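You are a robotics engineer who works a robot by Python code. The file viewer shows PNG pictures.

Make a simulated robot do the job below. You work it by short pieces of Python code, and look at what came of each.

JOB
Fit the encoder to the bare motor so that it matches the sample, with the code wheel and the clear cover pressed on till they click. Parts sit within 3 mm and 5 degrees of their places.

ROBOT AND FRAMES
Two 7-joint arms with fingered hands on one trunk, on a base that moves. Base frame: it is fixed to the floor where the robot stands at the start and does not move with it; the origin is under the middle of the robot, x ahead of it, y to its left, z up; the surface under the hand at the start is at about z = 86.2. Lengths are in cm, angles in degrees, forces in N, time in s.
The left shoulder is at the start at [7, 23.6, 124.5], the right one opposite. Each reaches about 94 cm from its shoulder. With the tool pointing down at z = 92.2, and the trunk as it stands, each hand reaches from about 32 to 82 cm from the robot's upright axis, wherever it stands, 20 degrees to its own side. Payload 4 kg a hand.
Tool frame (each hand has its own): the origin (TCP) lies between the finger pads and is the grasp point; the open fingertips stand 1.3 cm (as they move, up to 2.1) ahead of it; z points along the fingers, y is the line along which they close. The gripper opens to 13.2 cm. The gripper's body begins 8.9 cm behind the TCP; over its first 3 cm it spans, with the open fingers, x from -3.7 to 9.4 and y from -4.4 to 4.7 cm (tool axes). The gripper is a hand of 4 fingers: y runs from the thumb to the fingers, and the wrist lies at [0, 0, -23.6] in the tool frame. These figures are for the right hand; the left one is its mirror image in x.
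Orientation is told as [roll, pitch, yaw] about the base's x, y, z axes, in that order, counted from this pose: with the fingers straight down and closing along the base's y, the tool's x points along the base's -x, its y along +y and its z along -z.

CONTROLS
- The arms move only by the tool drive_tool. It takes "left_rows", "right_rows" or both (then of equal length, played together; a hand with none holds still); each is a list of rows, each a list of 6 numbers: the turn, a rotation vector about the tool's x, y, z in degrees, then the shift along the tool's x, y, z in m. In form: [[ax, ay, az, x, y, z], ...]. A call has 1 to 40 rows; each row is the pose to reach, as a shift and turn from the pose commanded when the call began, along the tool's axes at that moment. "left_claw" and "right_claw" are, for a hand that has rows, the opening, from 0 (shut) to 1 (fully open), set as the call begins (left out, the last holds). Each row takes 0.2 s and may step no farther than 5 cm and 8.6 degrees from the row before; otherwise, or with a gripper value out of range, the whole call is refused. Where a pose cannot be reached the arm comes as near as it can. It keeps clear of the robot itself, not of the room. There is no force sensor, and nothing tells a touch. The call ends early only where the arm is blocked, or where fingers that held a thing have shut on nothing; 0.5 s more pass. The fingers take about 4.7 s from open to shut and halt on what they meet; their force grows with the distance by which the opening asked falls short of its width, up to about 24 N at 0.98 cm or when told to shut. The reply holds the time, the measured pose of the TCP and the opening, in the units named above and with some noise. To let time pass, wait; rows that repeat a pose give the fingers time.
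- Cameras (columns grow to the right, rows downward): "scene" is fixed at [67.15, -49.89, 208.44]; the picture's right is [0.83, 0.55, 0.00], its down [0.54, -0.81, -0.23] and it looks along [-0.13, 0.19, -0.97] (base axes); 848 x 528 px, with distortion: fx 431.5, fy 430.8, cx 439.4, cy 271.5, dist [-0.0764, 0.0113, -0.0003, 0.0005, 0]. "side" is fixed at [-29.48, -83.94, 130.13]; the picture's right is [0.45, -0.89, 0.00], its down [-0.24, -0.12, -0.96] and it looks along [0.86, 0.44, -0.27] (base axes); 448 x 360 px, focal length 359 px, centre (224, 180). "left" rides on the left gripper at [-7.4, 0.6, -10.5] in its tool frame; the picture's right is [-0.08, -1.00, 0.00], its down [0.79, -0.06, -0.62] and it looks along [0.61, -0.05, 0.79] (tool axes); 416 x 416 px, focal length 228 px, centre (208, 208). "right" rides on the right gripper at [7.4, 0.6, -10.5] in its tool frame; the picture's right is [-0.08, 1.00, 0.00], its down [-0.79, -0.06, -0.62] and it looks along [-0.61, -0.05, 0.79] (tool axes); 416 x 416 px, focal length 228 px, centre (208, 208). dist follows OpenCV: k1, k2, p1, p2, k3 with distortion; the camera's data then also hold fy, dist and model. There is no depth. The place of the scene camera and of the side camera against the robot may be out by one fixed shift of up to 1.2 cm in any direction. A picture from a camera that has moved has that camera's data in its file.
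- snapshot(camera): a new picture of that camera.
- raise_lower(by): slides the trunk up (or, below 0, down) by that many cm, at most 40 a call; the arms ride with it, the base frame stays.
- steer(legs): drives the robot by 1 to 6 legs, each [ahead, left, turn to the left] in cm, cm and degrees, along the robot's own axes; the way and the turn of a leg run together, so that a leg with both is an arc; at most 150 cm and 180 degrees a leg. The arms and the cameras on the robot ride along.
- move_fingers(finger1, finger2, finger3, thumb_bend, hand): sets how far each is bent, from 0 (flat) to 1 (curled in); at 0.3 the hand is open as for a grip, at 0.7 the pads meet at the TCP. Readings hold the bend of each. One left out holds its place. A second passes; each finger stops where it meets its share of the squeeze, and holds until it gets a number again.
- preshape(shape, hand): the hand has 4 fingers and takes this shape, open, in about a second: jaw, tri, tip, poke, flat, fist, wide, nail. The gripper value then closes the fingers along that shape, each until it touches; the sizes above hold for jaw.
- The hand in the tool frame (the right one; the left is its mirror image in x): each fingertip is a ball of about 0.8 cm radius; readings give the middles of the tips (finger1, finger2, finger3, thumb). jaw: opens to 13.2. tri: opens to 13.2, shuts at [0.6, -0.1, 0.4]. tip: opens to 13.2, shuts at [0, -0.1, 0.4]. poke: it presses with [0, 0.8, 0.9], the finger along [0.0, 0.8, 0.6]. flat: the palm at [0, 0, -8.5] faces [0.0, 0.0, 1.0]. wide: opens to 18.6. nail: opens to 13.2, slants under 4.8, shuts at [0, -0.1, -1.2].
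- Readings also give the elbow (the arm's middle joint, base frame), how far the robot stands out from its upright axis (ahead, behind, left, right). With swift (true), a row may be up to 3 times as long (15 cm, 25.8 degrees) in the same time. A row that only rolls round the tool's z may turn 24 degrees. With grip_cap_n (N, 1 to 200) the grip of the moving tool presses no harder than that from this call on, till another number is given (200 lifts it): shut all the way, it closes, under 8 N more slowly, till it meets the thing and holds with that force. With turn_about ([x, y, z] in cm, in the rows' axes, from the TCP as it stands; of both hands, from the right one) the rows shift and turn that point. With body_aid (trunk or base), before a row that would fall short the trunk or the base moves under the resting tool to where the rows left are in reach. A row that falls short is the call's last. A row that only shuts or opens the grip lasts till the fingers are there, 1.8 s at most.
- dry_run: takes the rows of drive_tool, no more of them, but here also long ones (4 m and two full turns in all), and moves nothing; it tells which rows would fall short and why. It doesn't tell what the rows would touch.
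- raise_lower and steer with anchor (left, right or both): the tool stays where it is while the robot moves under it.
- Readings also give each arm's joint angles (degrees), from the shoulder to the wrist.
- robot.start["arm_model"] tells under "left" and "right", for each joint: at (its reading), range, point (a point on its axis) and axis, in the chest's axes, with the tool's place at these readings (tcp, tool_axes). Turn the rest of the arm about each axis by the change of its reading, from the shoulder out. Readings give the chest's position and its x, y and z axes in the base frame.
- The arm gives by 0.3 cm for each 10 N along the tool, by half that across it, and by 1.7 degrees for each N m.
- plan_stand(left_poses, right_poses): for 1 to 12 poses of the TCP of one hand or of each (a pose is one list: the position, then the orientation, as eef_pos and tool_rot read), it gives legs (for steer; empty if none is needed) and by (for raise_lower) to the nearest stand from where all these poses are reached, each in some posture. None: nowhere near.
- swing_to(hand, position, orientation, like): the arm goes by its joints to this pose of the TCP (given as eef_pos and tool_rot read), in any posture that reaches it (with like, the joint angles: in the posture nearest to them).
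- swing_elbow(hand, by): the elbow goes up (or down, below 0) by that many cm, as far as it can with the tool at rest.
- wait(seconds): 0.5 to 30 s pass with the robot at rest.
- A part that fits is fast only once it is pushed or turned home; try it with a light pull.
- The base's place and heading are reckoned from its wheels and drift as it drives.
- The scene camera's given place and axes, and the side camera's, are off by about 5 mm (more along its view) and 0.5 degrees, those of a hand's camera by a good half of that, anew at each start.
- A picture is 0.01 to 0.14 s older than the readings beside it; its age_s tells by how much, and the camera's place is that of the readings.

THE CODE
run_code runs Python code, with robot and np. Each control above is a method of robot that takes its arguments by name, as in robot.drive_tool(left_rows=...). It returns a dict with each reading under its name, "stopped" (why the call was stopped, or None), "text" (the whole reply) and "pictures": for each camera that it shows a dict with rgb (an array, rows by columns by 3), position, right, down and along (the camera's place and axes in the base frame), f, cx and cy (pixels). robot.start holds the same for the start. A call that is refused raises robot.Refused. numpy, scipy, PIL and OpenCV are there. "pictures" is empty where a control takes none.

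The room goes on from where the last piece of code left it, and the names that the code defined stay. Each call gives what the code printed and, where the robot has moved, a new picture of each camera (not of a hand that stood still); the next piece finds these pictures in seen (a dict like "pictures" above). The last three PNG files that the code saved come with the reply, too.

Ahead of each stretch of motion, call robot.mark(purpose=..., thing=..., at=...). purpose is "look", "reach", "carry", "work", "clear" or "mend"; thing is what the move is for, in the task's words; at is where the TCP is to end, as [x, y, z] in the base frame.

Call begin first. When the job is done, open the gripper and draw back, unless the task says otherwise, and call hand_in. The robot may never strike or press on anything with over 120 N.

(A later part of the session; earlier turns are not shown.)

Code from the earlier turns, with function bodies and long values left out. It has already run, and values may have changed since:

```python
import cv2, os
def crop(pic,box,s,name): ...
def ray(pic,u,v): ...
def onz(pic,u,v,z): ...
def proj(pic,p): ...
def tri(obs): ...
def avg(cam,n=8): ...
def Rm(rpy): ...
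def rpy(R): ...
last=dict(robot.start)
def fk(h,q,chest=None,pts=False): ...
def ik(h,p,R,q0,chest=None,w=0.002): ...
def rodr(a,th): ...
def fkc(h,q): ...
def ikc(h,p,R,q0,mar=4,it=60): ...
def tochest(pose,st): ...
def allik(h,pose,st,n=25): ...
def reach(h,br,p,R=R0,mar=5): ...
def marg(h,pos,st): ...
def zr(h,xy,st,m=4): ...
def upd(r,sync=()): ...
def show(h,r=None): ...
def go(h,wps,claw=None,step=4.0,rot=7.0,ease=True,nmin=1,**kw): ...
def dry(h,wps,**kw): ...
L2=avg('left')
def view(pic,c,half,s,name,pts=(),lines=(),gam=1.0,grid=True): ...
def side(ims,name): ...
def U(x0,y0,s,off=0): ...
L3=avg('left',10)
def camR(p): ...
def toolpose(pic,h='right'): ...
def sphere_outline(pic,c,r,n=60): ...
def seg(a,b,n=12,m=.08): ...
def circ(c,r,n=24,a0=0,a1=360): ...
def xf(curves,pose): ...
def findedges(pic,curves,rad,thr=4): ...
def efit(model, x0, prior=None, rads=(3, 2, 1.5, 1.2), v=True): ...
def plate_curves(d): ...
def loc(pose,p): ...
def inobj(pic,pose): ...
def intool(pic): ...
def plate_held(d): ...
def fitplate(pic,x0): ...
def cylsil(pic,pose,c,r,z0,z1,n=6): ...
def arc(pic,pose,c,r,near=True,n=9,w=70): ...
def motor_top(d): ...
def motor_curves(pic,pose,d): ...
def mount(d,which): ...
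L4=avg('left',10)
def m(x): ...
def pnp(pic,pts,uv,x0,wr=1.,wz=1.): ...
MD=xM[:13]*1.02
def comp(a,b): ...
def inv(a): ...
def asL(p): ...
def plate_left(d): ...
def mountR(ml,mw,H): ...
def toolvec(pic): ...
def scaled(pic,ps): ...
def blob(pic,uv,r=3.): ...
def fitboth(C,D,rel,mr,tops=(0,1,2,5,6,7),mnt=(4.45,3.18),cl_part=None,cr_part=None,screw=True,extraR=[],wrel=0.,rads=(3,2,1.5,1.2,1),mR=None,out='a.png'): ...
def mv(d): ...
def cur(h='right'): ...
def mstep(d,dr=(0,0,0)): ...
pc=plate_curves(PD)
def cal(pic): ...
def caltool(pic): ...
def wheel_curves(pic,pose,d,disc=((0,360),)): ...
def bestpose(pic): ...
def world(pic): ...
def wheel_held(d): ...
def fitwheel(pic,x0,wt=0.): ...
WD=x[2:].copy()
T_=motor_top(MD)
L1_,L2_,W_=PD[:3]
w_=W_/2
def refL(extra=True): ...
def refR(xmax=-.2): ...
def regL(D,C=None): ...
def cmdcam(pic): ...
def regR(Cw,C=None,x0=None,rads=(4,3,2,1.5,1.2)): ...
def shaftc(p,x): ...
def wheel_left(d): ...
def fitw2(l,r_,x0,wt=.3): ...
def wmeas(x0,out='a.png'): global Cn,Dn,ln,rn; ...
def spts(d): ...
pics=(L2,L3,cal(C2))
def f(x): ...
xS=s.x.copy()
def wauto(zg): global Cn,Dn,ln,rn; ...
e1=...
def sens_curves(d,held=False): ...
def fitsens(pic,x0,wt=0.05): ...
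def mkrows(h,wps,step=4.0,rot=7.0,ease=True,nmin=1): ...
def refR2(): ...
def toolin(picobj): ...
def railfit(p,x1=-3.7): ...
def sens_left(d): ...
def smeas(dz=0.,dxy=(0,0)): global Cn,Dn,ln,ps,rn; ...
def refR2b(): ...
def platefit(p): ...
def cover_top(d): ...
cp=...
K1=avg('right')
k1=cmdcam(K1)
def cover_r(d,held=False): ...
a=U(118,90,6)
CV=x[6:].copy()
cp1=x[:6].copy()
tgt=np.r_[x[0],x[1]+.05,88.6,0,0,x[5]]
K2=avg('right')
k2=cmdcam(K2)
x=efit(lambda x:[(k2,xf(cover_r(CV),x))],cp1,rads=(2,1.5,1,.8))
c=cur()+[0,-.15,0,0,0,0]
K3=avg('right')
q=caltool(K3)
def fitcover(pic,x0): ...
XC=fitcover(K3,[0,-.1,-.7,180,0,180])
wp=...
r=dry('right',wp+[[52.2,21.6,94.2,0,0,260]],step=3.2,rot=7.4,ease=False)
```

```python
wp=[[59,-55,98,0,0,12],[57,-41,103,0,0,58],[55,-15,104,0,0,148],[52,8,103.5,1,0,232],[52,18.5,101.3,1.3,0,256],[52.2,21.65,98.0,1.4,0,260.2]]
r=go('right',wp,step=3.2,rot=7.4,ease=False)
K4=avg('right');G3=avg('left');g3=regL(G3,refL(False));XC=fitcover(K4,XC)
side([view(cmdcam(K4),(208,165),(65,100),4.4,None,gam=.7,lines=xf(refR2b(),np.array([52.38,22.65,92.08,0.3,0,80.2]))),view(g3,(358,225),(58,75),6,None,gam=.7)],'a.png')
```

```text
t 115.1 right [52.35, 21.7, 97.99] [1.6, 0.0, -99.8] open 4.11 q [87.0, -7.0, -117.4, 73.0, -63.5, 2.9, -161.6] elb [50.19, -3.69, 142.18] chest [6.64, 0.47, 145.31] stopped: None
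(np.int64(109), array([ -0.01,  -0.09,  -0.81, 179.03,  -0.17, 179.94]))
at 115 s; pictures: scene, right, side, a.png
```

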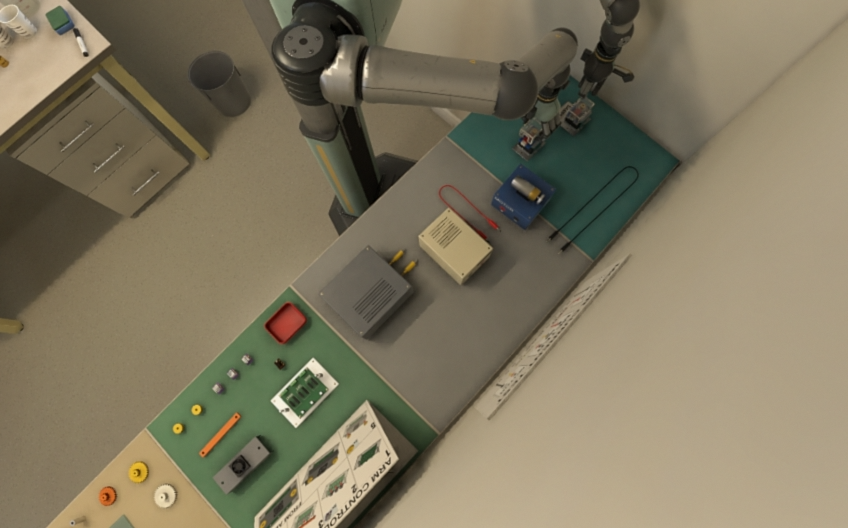

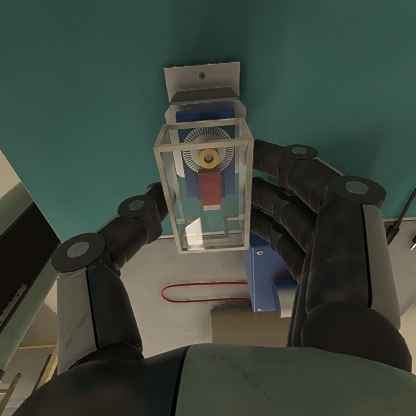

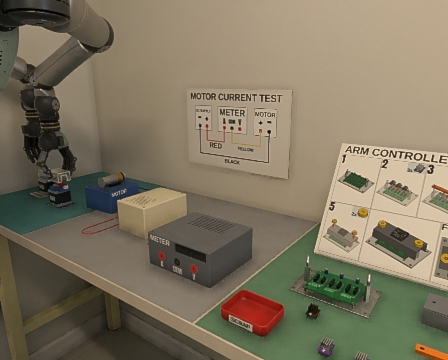

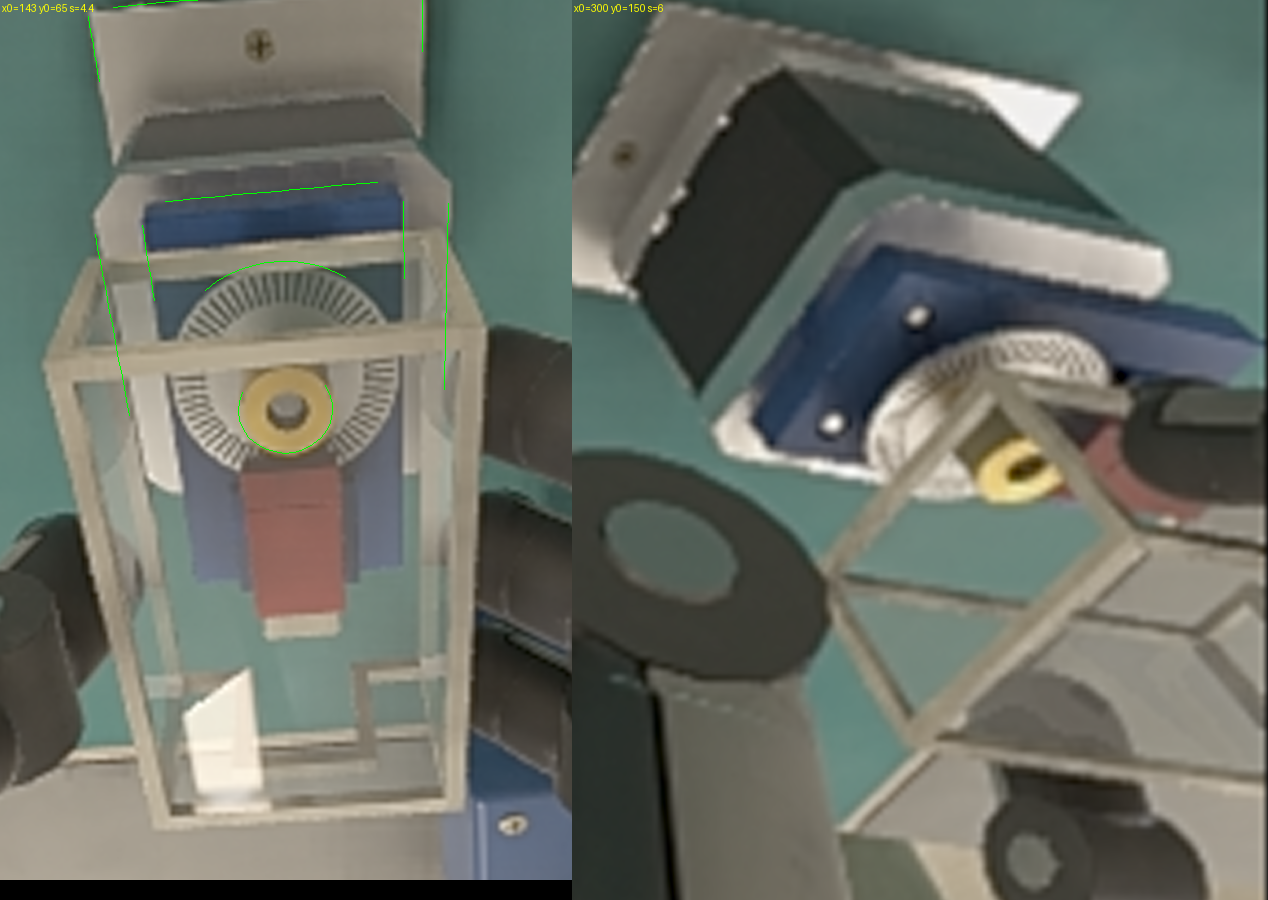

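```python
PLATE=np.array([.05,0,.82,0,0,-.15])
def covermask():
    q=caltool(K4);m=np.zeros((416,416),np.uint8);l,w,h=CV[0]/2-.13,CV[1]/2-.13,CV[2]
    V=[(l,-w),(l,w),(-l,w),(-l,-w)]
    for i in range(4):
        for a,b in(([*V[i],-.1],[*V[(i+1)%4],-.1]),([*V[i],-h+.1],[*V[(i+1)%4],-h+.1]),([*V[i],0],[*V[i],-h])):
            u=proj(q,xf([np.array([a,b])],XC)[0]).round().astype(int);cv2.line(m,tuple(map(int,u[0])),tuple(map(int,u[1])),1,10)
    m[136:,240:]=1;m[178:,:180]=1
    return m>0
CM=covermask()
def refR3():
    return [seg([4.53,-3.19,-5.6],[4.53,3.19,-5.6],16)]+[seg([4.53,s*3.19,-5.6],[2.2,s*3.19,-5.6],10) for s in(1,-1)]+[seg([2.3,s*MD[0],0],[1.2,s*MD[0],0],6) for s in(1,-1)]+xf([seg([L1_,s*w_,0],[1.0,s*w_,0],8) for s in(1,-1)]+[seg([-1.5,s*w_,0],[-L2_,s*w_,0],14) for s in(1,-1)]+[seg([-L2_,s*w_,0],[-L2_,s*1.3,0],5,.2) for s in(1,-1)]+[seg([L1_,-w_,-.82],[L1_,w_,-.82],16)],PLATE)+[circ([-.01,0,2.79],WD[0],24,60,300)]
def cover_l(d):
    l,w,h=d[0]/2,d[1]/2,d[2]
    return [seg([-l,-w,-h],[-l,w,-h],20),seg([-l,-w,0],[-l,-w,-h],12,.12)]
def cmeas(dz=0.,wl=1.):
    global Cn,Dn,ln,rn,XC,pc
    Cn=avg('right');XC=fitcover(Cn,XC);Cn['mask']=CM;Dn=avg('left');ln=regL(Dn,[T_[0],T_[6][:8],T_[7]]+mount(MD,[0,3]));rn=regR(cmdcam(Cn),refR3(),x0=[52.38,22.65,92.08+dz,0.3,0,80.2],rads=(3,2,1.5,1.2))
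    pc=comp(toolin(rn),XC);bt=np.array([[0,0,-CV[2]]])
    print('right only',pc,'bottom',xf([bt],pc)[0])
    d=pc[:3]-rn['position'];d/=np.linalg.norm(d)
    s=efit(lambda x:[(ln,xf(cover_l(CV),pc+np.r_[x[0],0,x[1],0,0,0]))],[0,0],rads=(1.5,1.2,1));print('left says shift x,z',s,'cmd',cur())
    side([view(rn,(208,165),(65,100),4.4,None,gam=.7,lines=refR3()+xf(cover_r(CV),pc)),view(ln,(358,215),(58,62),7,None,gam=.7,lines=xf(cover_l(CV)+cover_top(CV),pc))],'a.png')
cmeas()
print('plate centre',xf([np.array([[(L1_-L2_)/2,0,0]])],PLATE))
```

```text
(np.int64(109), array([ -0.01,  -0.09,  -0.81, 179.  ,  -0.18, 179.94]))
n 124 med res 0.190
motor in cmd frame [52.38 22.61 92.06  0.38  0.2  79.9 ]
right only [  -1.01    0.16    6.74    0.78    0.38 -179.64] bottom [[-0.99  0.12  3.56]]
n 29 med res 0.142
left says shift x,z [ 0.08 -0.04] cmd [ 52.2   21.65  98.     1.4    0.   260.2 ]
plate centre [array([[-0.97,  0.  ,  0.82]])]
at 115 s; pictures: a.png
```

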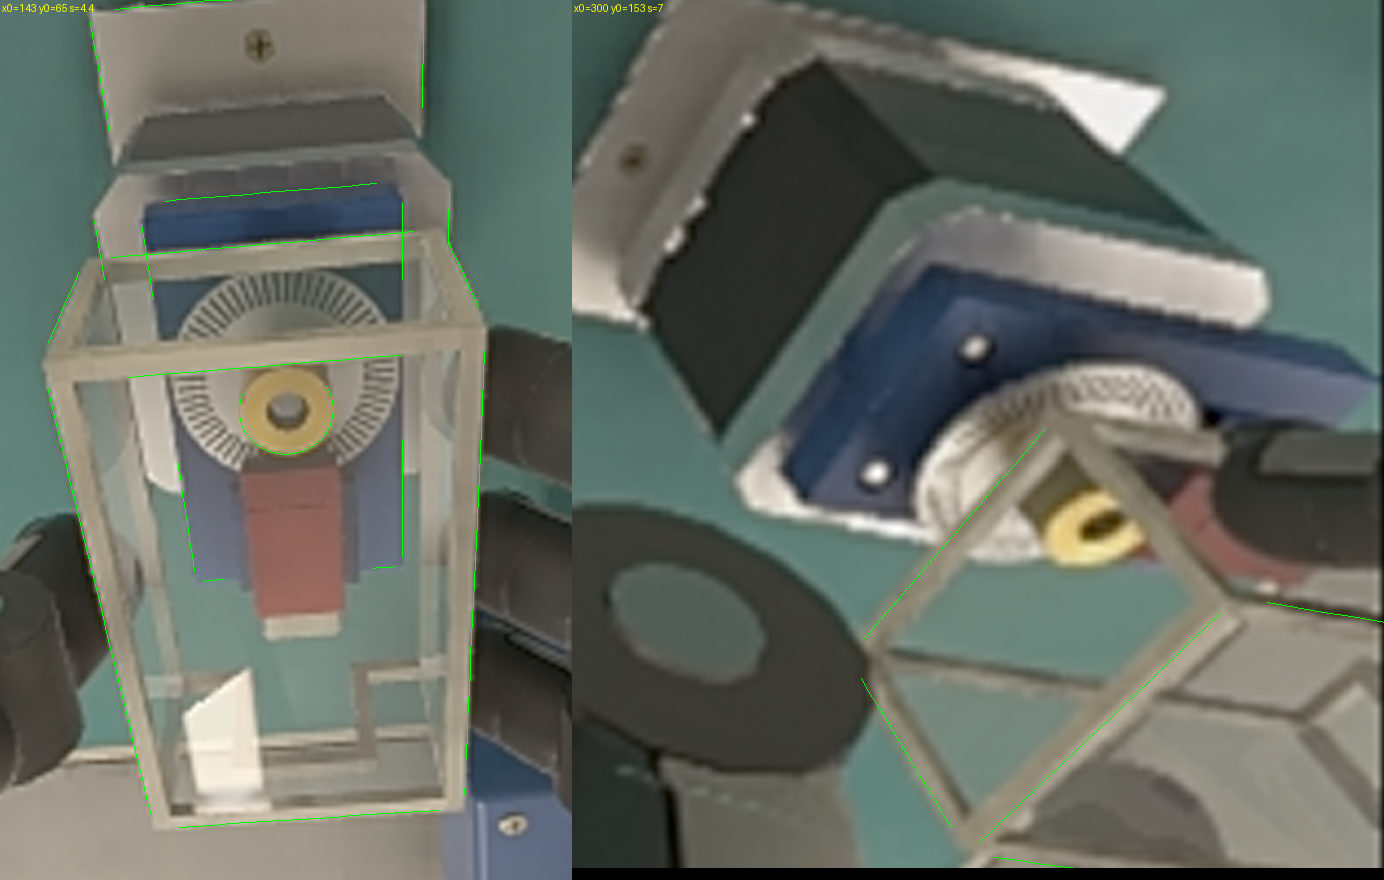

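```python
r=go('right',[mstep([0,-.11,-.7],[.5,.2,-.45]),mstep([0,-.11,-2.25],[.5,.2,-.45])],step=0.6)
cmeas()
```

```text
t 117.1 right [52.6, 21.57, 95.82] [1.2, -0.2, -100.3] open 4.11 q [84.6, -8.0, -119.1, 69.6, -62.0, 3.1, -162.9] elb [49.57, -3.49, 140.76] chest [6.64, 0.5, 145.31] stopped: None
(np.int64(108), array([ -0.01,  -0.09,  -0.81, 179.09,  -0.08, 180.  ]))
n 94 med res 0.107
motor in cmd frame [52.33 22.75 92.11  0.57  0.14 80.01]
right only [ -1.12  -0.03   4.45   0.56   0.02 179.74] bottom [[-1.12 -0.06  1.27]]
n 30 med res 0.100
left says shift x,z [ 0.04 -0.07] cmd [ 52.31  21.63  95.75   0.9   -0.2  259.75]
at 117 s; pictures: scene, right, side, a.png
```

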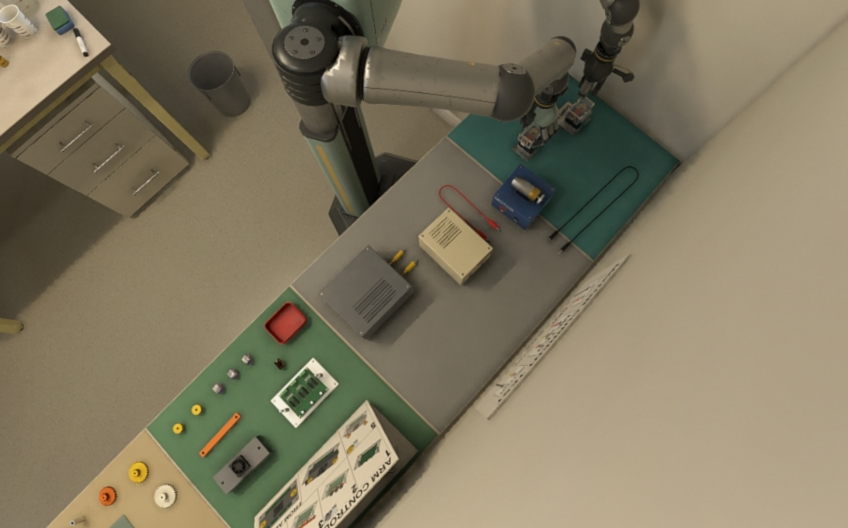

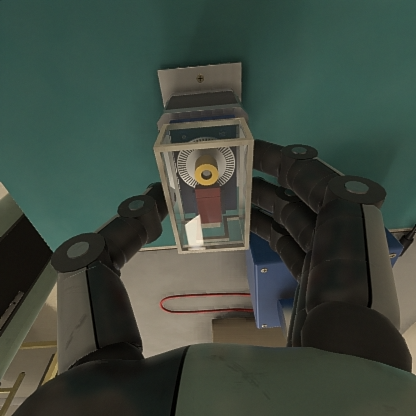

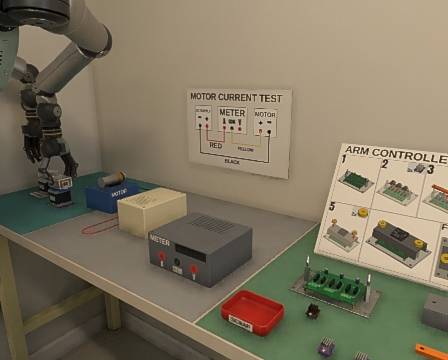

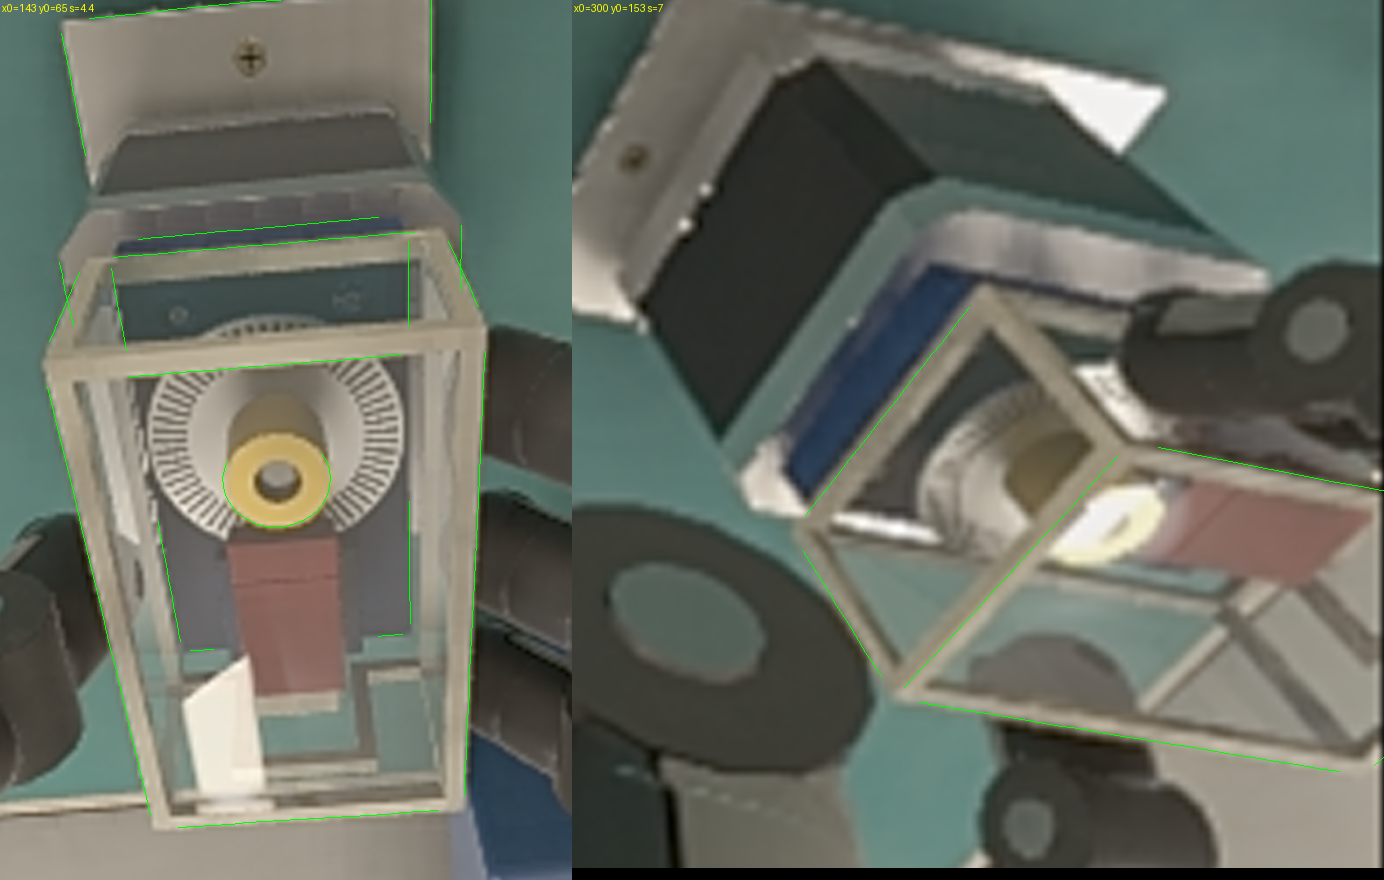

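```python
r=go('right',[mstep([.11,.035,-.22],[.2,0,0])],step=0.08,ease=False)
cmeas()
```

```text
t 118.1 right [52.35, 21.69, 95.57] [0.5, -0.3, -100.4] open 4.11 q [84.2, -8.3, -119.2, 68.5, -61.8, 4.0, -163.5] elb [49.47, -3.47, 140.33] chest [6.62, 0.51, 145.31] stopped: None
(np.int64(104), array([ -0.01,  -0.08,  -0.81, 178.91,  -0.23, 179.99]))
n 66 med res 0.107
motor in cmd frame [52.41 22.71 92.09  0.07  0.01 80.11]
right only [ -0.98   0.05   4.26  -0.32   0.04 179.65] bottom [[-0.97  0.06  1.07]]
n 28 med res 0.123
left says shift x,z [-0.2  -0.33] cmd [ 52.29  21.75  95.53   0.7   -0.2  259.75]
at 118 s; pictures: scene, side, a.png
```

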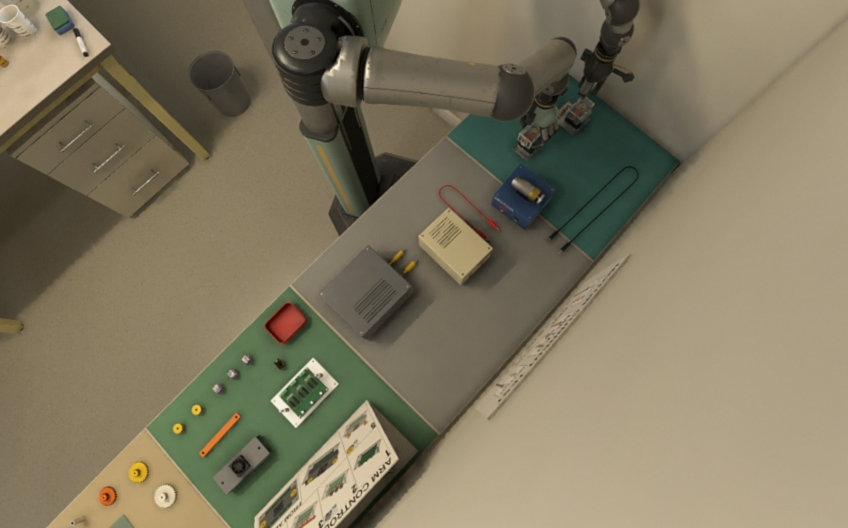

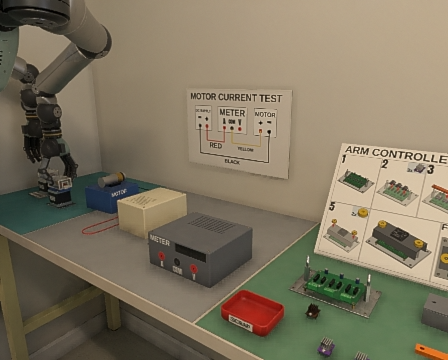

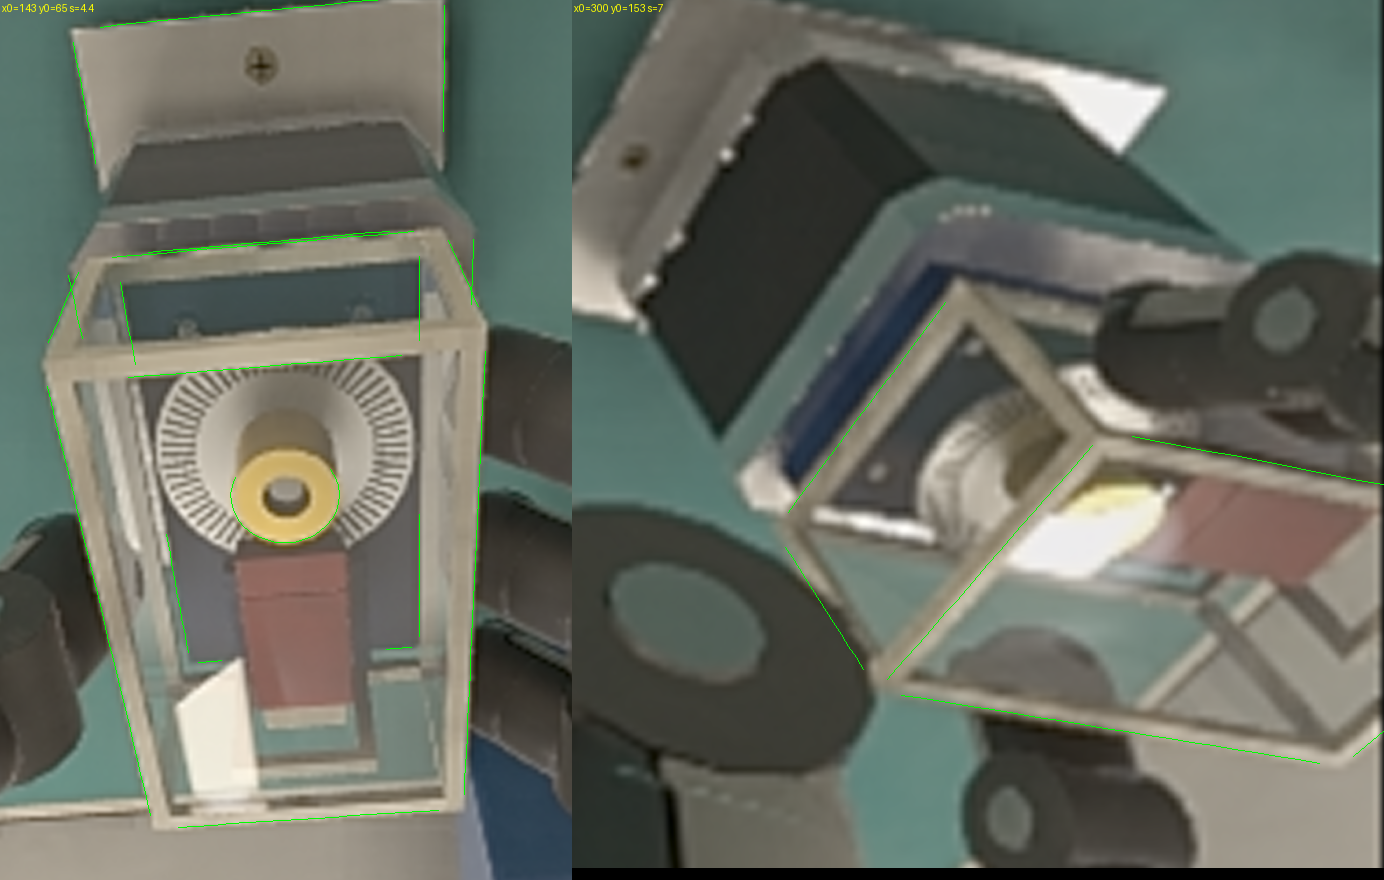

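```python
robot.mark(purpose='work',thing='clear cover',at=[52.3,21.75,94.45])
def cover_l(d):
    l,w,h=d[0]/2,d[1]/2,d[2]
    return [seg([-l,-w,-h],[-l,w,-h],20),seg([-l+1,-w,0],[l,-w,0],24)]
r=go('right',[mstep([.01,-.025,-.65])],step=0.16,ease=False)
cmeas()
```

```text
t 119.3 right [52.46, 21.67, 94.83] [0.5, -0.3, -100.3] open 4.11 q [83.5, -8.5, -119.7, 67.6, -61.3, 3.9, -164.0] elb [49.2, -3.18, 139.8] chest [6.63, 0.5, 145.31] stopped: None
(np.int64(109), array([ -0.  ,  -0.09,  -0.81, 179.11,  -0.27, 179.95]))
n 65 med res 0.109
motor in cmd frame [52.38 22.75 92.1   0.02  0.03 79.96]
right only [ -0.99  -0.02   3.59  -0.17   0.1  179.84] bottom [[-0.99 -0.01  0.41]]
n 43 med res 0.097
left says shift x,z [0.11 0.03] cmd [ 52.32  21.75  94.88   0.7   -0.2  259.75]
at 119 s; pictures: scene, right, side, a.png
```

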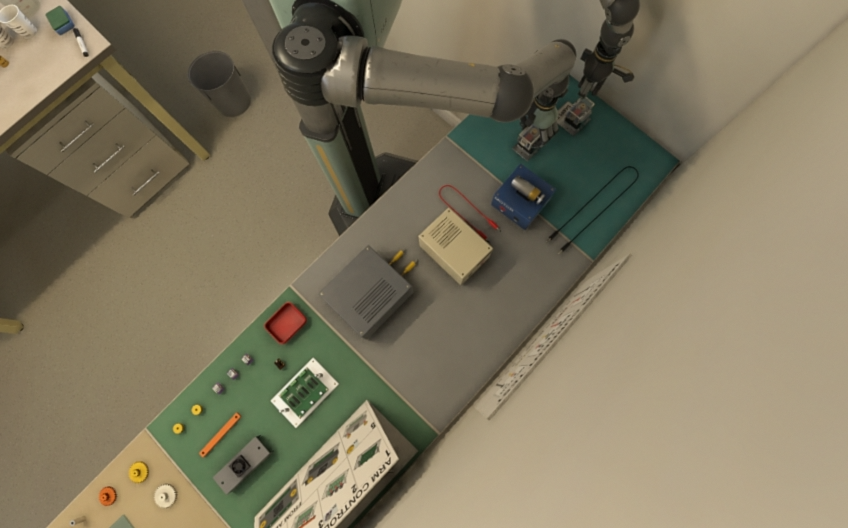

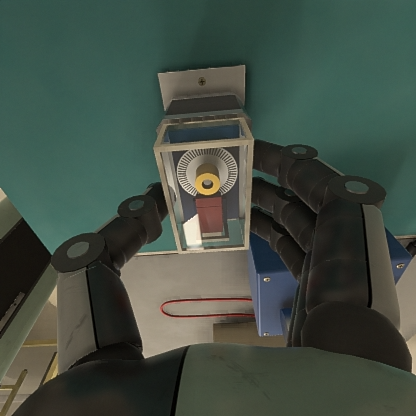

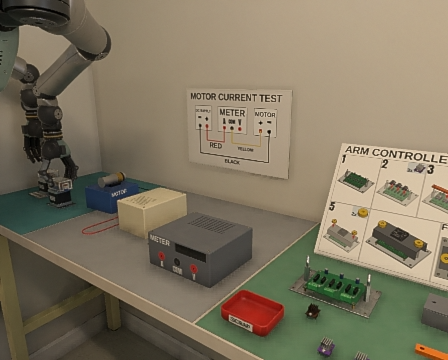

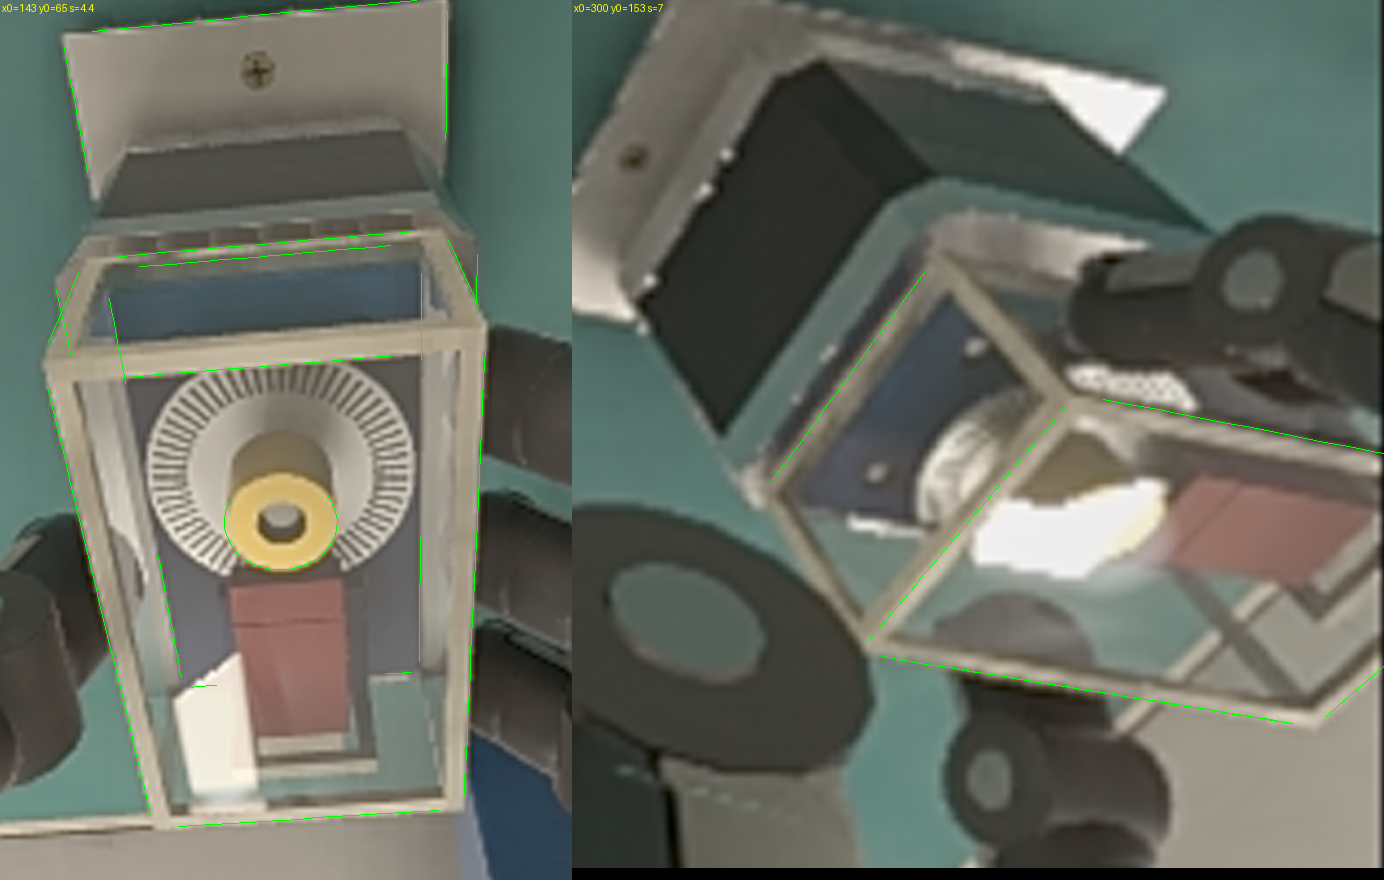

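```python
r=go('right',[mstep([0,.015,-.9])],step=0.15,ease=False)
cmeas(dz=cur()[2]-last['right_eef_pos'][2])
```

```text
t 120.8 right [52.47, 21.65, 94.54] [0.6, -0.3, -100.5] open 4.14 q [83.0, -8.9, -120.1, 66.6, -60.8, 4.0, -164.4] elb [49.29, -2.88, 139.43] chest [6.66, 0.34, 145.33] stopped: None
(np.int64(103), array([ -0.01,  -0.09,  -0.91, 178.65,  -0.32, 179.97]))
n 65 med res 0.186
motor in cmd frame [52.35 22.71 91.57  0.12 -0.03 80.11]
right only [ -0.96  -0.01   3.33  -0.53   0.09 179.67] bottom [[-0.95  0.02  0.14]]
n 34 med res 0.428
left says shift x,z [0.01 0.04] cmd [ 52.3   21.75  93.98   0.7   -0.2  259.75]
at 121 s; pictures: scene, right, side, a.png
```

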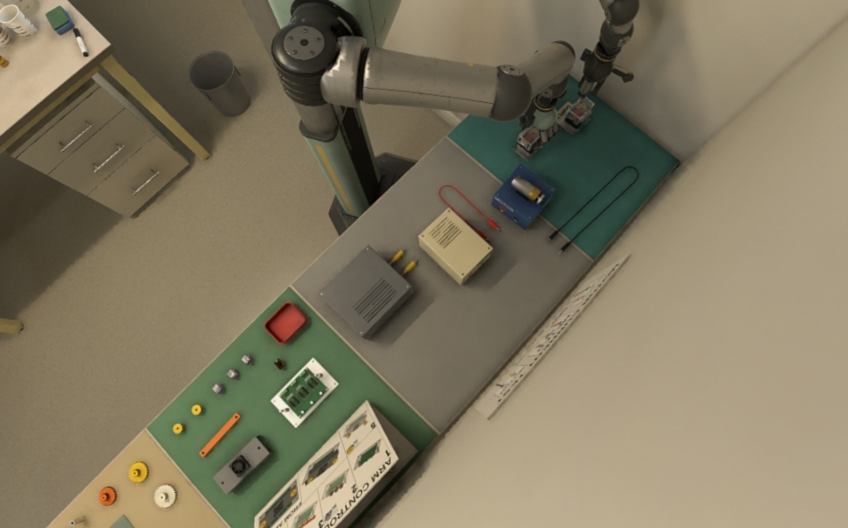

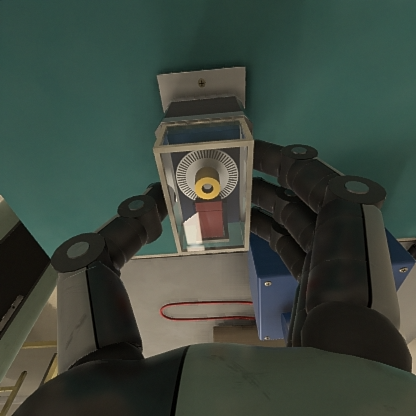

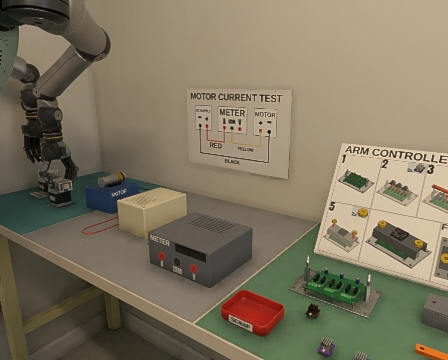

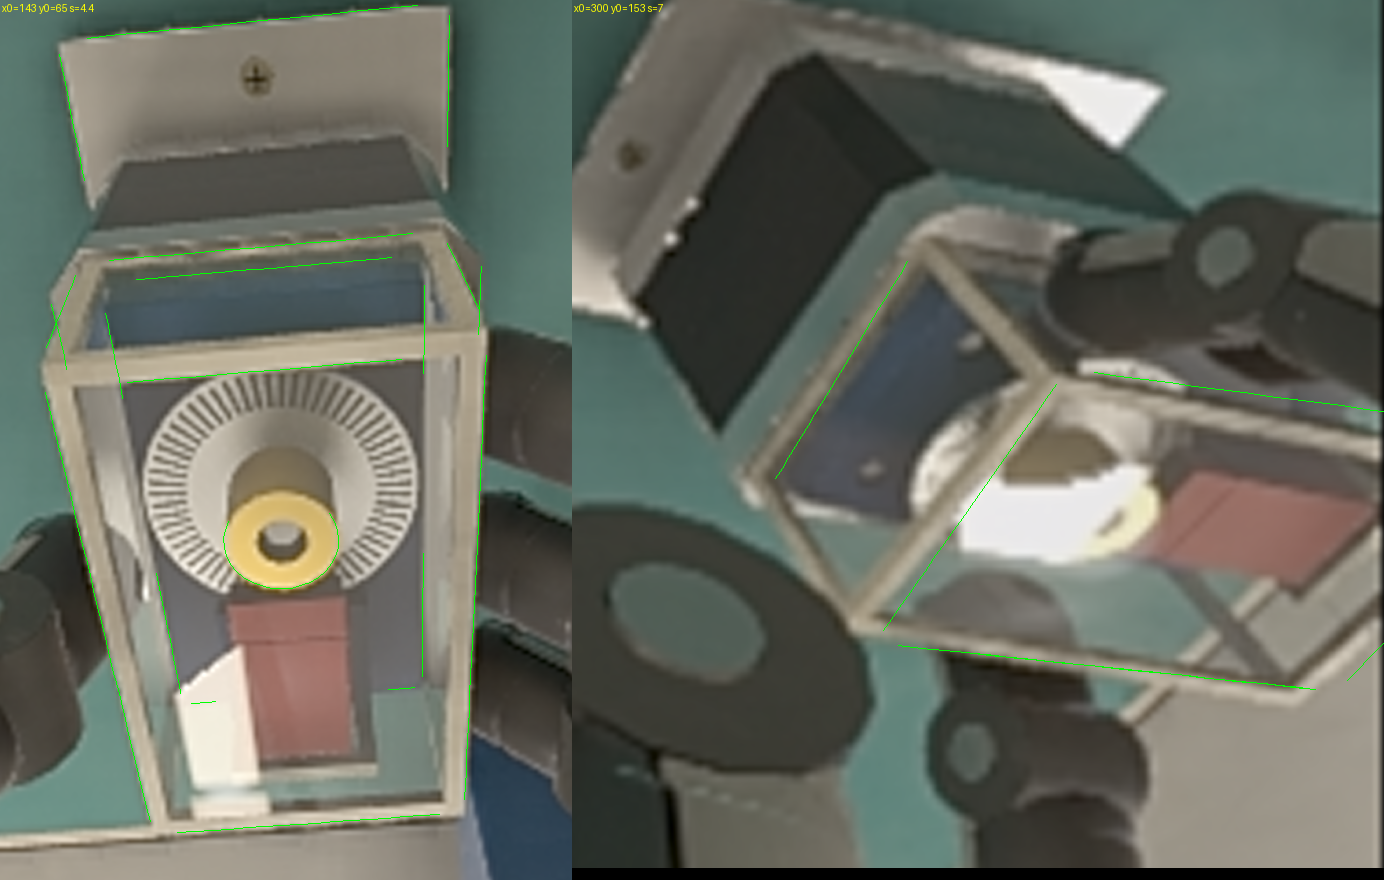

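```python
K5,G5=Cn,Dn
# register the left picture by its static parts against the bare-motor picture
def regL2(D):
    D=asL(D);u=blob(D,blob(L4,(307.5,175.8)))-blob(G3,(307.5,175.8));q=dict(D);q['cx']=208+u[0];q['cy']=208+u[1]
    C=[T_[0],T_[6][:5],T_[7]]+mount(MD,[0,3])
    base=dict(g3);base['f32']=D['f32'];base['rgb']=D['rgb']
    def mk(x):
        b=dict(base);b['cx']=208+x[0];b['cy']=208+x[1];return b
    x=efit(lambda x:[(mk(x),C)],u,rads=(1,.8));print('shift',u,x);return mk(x)
ln=regL2(G5)
def cover_l2(d):
    l,w,h=d[0]/2,d[1]/2,d[2]
    return [seg([-l,-w,0],[-l,-w,-h],12,.15),seg([-l,-w,0],[l,-w,0],24),seg([l,-w,0],[l,-.8,0],8),seg([-l,w,0],[1.5,w,0],16)]
rr=dict(rn);rr.pop('mask')
x=efit(lambda x:[(ln,xf(cover_l2(CV),x)),(rr,xf(cover_r(CV),x))],pc,rads=(1.5,1,.8));print('mine',x)
i1=view(ln,(358,215),(58,62),6,None,gam=.7,lines=xf(cover_l2(CV),x)+[T_[0],T_[6][:5],T_[7]]+[circ([0,0,2.79],.71)])
# sample
def cs(d,which):
    l,w,h=d[0]/2,d[1]/2,d[2];T=cover_top(d)
    E=dict(a=T[0],b=T[1],c=T[2],d=T[3],v1=seg([l,w,0],[l,w,-h],10,.12),bn=seg([l,w,-h],[l,1.1,-h],5,.15),bn2=seg([l,-w,-h],[l,-1.1,-h],5,.15))
    return [E[k] for k in which]
def m(x):
    rel=np.array([x[0],0,x[1],0,0,180]);o=[]
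    for i,(p,wh,ref) in enumerate(((L2,'abcd',[T_[6]]+mount(MD,[3])),(L3,'ab',[T_[6],T_[7]]+mount(MD,[3,0])),(pics[2],['b','c','v1','bn','bn2'],[]))):
        ps=x[3+6*i:9+6*i];o.append((p,xf(xf(cs(CV,wh),rel)+ref+[circ([0,0,x[2]],.31,16)]+arc(p,ps,[0,0,x[2]],.71,False,14,85),ps)))
    return o
x=efit(m,np.r_[-1,3.25,2.79,xS[9:]],prior=lambda x:x[[6,7,12,13,18,19]]*2,rads=(1.2,1,.8));print('sample',x[:3],x[3:].reshape(3,6))
side([i1,view(m(x)[2][0],(175,292),(45,50),7,None,gam=.7,lines=m(x)[2][1])],'a.png')
```

```text
n 33 med res 0.249
shift [-0.23 -0.63] [-0.4  -0.76]
n 152 med res 0.112
mine [ -0.97  -0.     3.31   0.22  -0.16 179.75]
n 346 med res 0.103
sample [-0.99  3.26  2.83] [[60.41 38.67 92.19  0.29 -0.08 79.98]
 [60.48 38.77 92.27  0.17  0.25 79.89]
 [60.54 38.28 92.28 -0.14 -0.18 79.69]]
at 121 s; pictures: a.png
```

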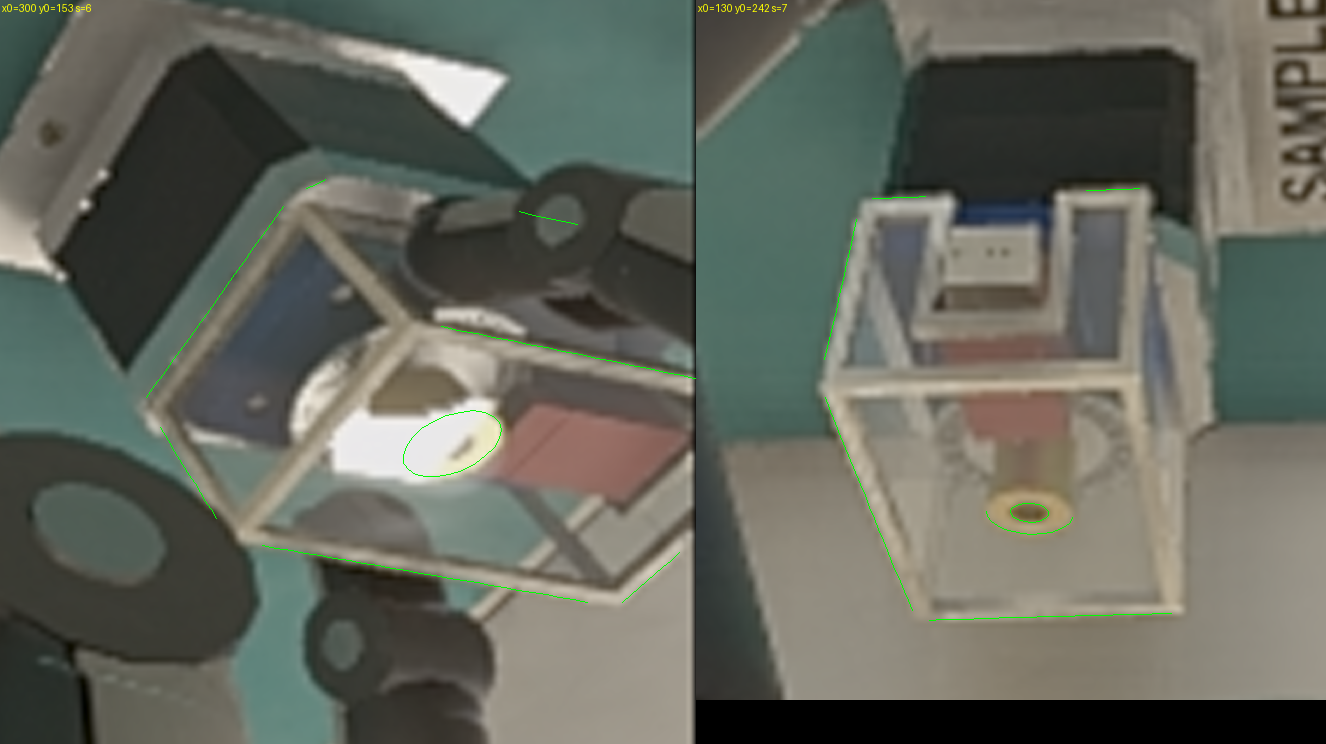

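```python
def cm2():
    global Cn,Dn,ln,rn,XC,pc
    dz=cur()[2]-last['right_eef_pos'][2]
    Cn=avg('right');XC=fitcover(Cn,XC);Cn['mask']=CM;Dn=avg('left');ln=regL2(Dn);rn=regR(cmdcam(Cn),refR3(),x0=[52.37,22.72,92.12+dz,0.1,0,80.1],rads=(3,2,1.5,1.2))
    pc=comp(toolin(rn),XC);rr=dict(rn);rr.pop('mask')
    x=efit(lambda x:[(ln,xf(cover_l2(CV),x)),(rr,xf(cover_r(CV),x))],pc,rads=(1.5,1,.8));print('right only',pc,'both',x,'cmd',cur())
    side([view(rn,(208,165),(65,100),3.6,None,gam=.7),view(ln,(358,215),(58,62),6,None,gam=.7,lines=xf(cover_l2(CV),x))],'a.png')
r=go('right',[mstep([0,0,-.32])],step=0.11,ease=False)
cm2()
```

```text
t 121.8 right [52.47, 21.65, 94.5] [0.6, -0.3, -100.5] open 4.15 q [82.9, -9.0, -120.2, 66.2, -60.7, 4.1, -164.6] elb [49.02, -3.05, 139.63] chest [6.43, 0.31, 145.25] stopped: None
!! time_s: 121.8
left_eef_pos: [59.16, 39.12, 100.28]
left_tool_rot: [0.0, -0.2, -1.7]
left_opening: 1.06
left_shape: jaw
left_bend: [0.67, 0.67, 0.67, 0.67]
left_fingertips: [[-2.31, 1.38, 0.43], [0.02, 1.33, 0.52], [2.34, 1.31, 0.52], [0.01, -1.44, 0.29]]
left_joint angles: [94.9, 22.6, -129.1, 71.7, -55.1, 15.1, -146.1]
left_elbow: [34.55, 44.95, 145.73]
right_eef_pos: [52.47, 21.65, 94.5]
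right_tool_rot: [0.6, -0.3, -100.5]
right_opening: 4.15
right_shape: jaw
right_bend: [0.58, 0.58, 0.58, 0.57]
right_fingertips: [[2.31, 2.7, 0.48], [0.01, 2.69, 0.5], [-2.32, 2.71, 0.52], [-0.02, -2.99, 0.31]]
right_joint angles: [82.9, -9.0, -120.2, 66.2, -60.7, 4.1, -164.6]
right_elbow: [49.02, -3.05, 139.63]
right joints allow a turn about the tool's z of: [360.0, -20.0]
trunk travel left (down, up): [-93.2, 0.8]
robot x, y, heading: [6.06, 0.29, 16.9]
stands out: [71.9, 28.8, 43.2, 30.1]
chest position: [6.43, 0.31, 145.25]
chest axes: [[0.9577, 0.2878, -0.0025], [-0.2878, 0.9577, -0.0004], [0.0023, 0.0011, 1.0]]
(np.int64(97), array([ -0.04,  -0.1 ,  -0.93, 179.23,  -0.03, 179.97]))
n 35 med res 0.327
shift [-0.55 -0.84] [-0.62 -0.99]
n 65 med res 0.106
motor in cmd frame [52.35 22.7  91.3   0.22 -0.02 79.9 ]
n 150 med res 0.121
right only [ -0.98   0.     3.29   0.15  -0.19 179.88] both [ -0.98   0.     3.3    0.14  -0.21 179.91] cmd [ 52.3   21.75  93.66   0.7   -0.2  259.75]
at 122 s; pictures: scene, side, a.png
```

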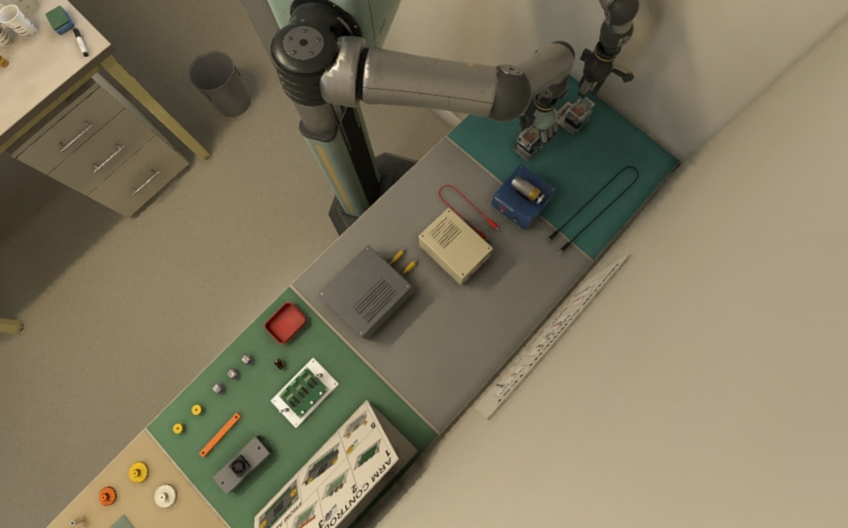

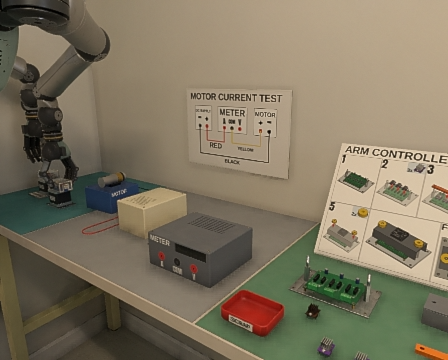

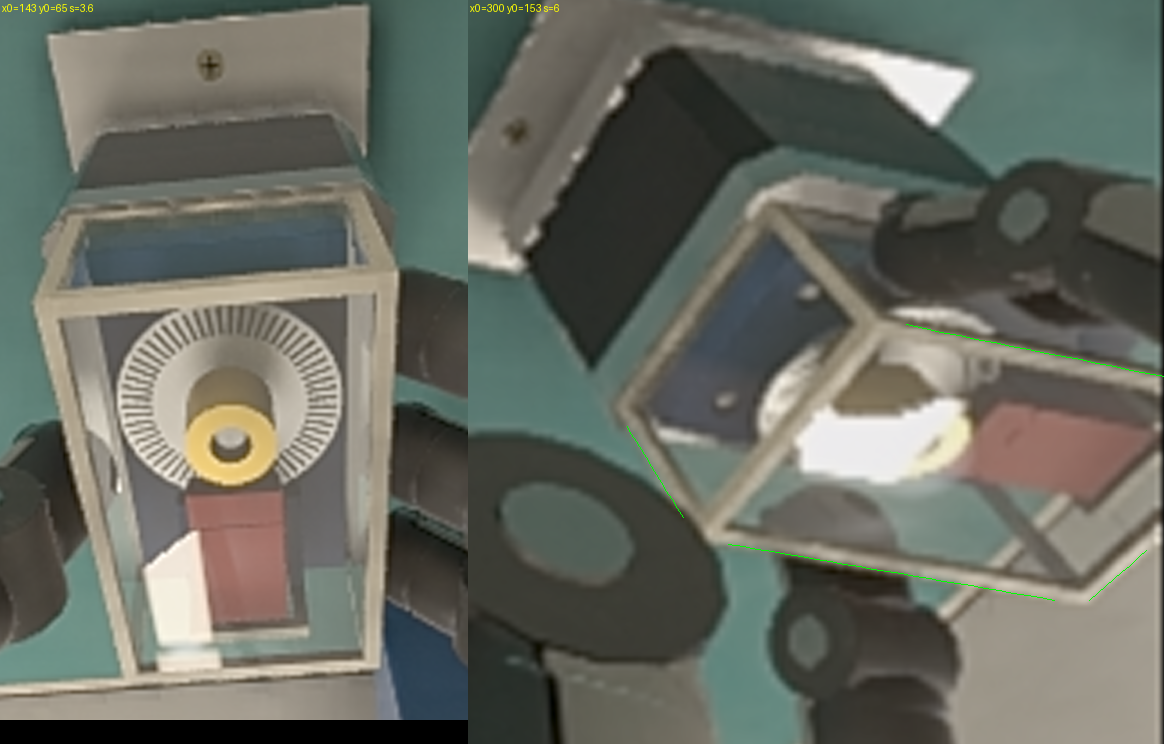

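```python
r=go('right',[mstep([0,0,1.17])],step=0.25,ease=False)
cm2()
```

```text
t 123.1 right [52.44, 21.69, 94.64] [0.7, -0.4, -100.3] open 4.12 q [83.3, -8.8, -120.0, 67.2, -61.1, 3.9, -164.0] elb [49.41, -3.13, 139.75] chest [6.72, 0.5, 145.22] stopped: None
(np.int64(106), array([ -0.06,  -0.06,  -0.78, 178.91,   0.22, 179.96]))
n 32 med res 0.215
shift [ 0.1  -0.01] [-0.19 -0.01]
n 65 med res 0.120
motor in cmd frame [52.39 22.73 92.37  0.1   0.02 80.03]
n 142 med res 0.134
right only [ -1.04  -0.01   3.24  -0.29  -0.41 179.75] both [ -1.01  -0.     3.27   0.05  -0.09 179.81] cmd [ 52.3   21.75  94.83   0.7   -0.2  259.75]
at 123 s; pictures: scene, side, a.png
```

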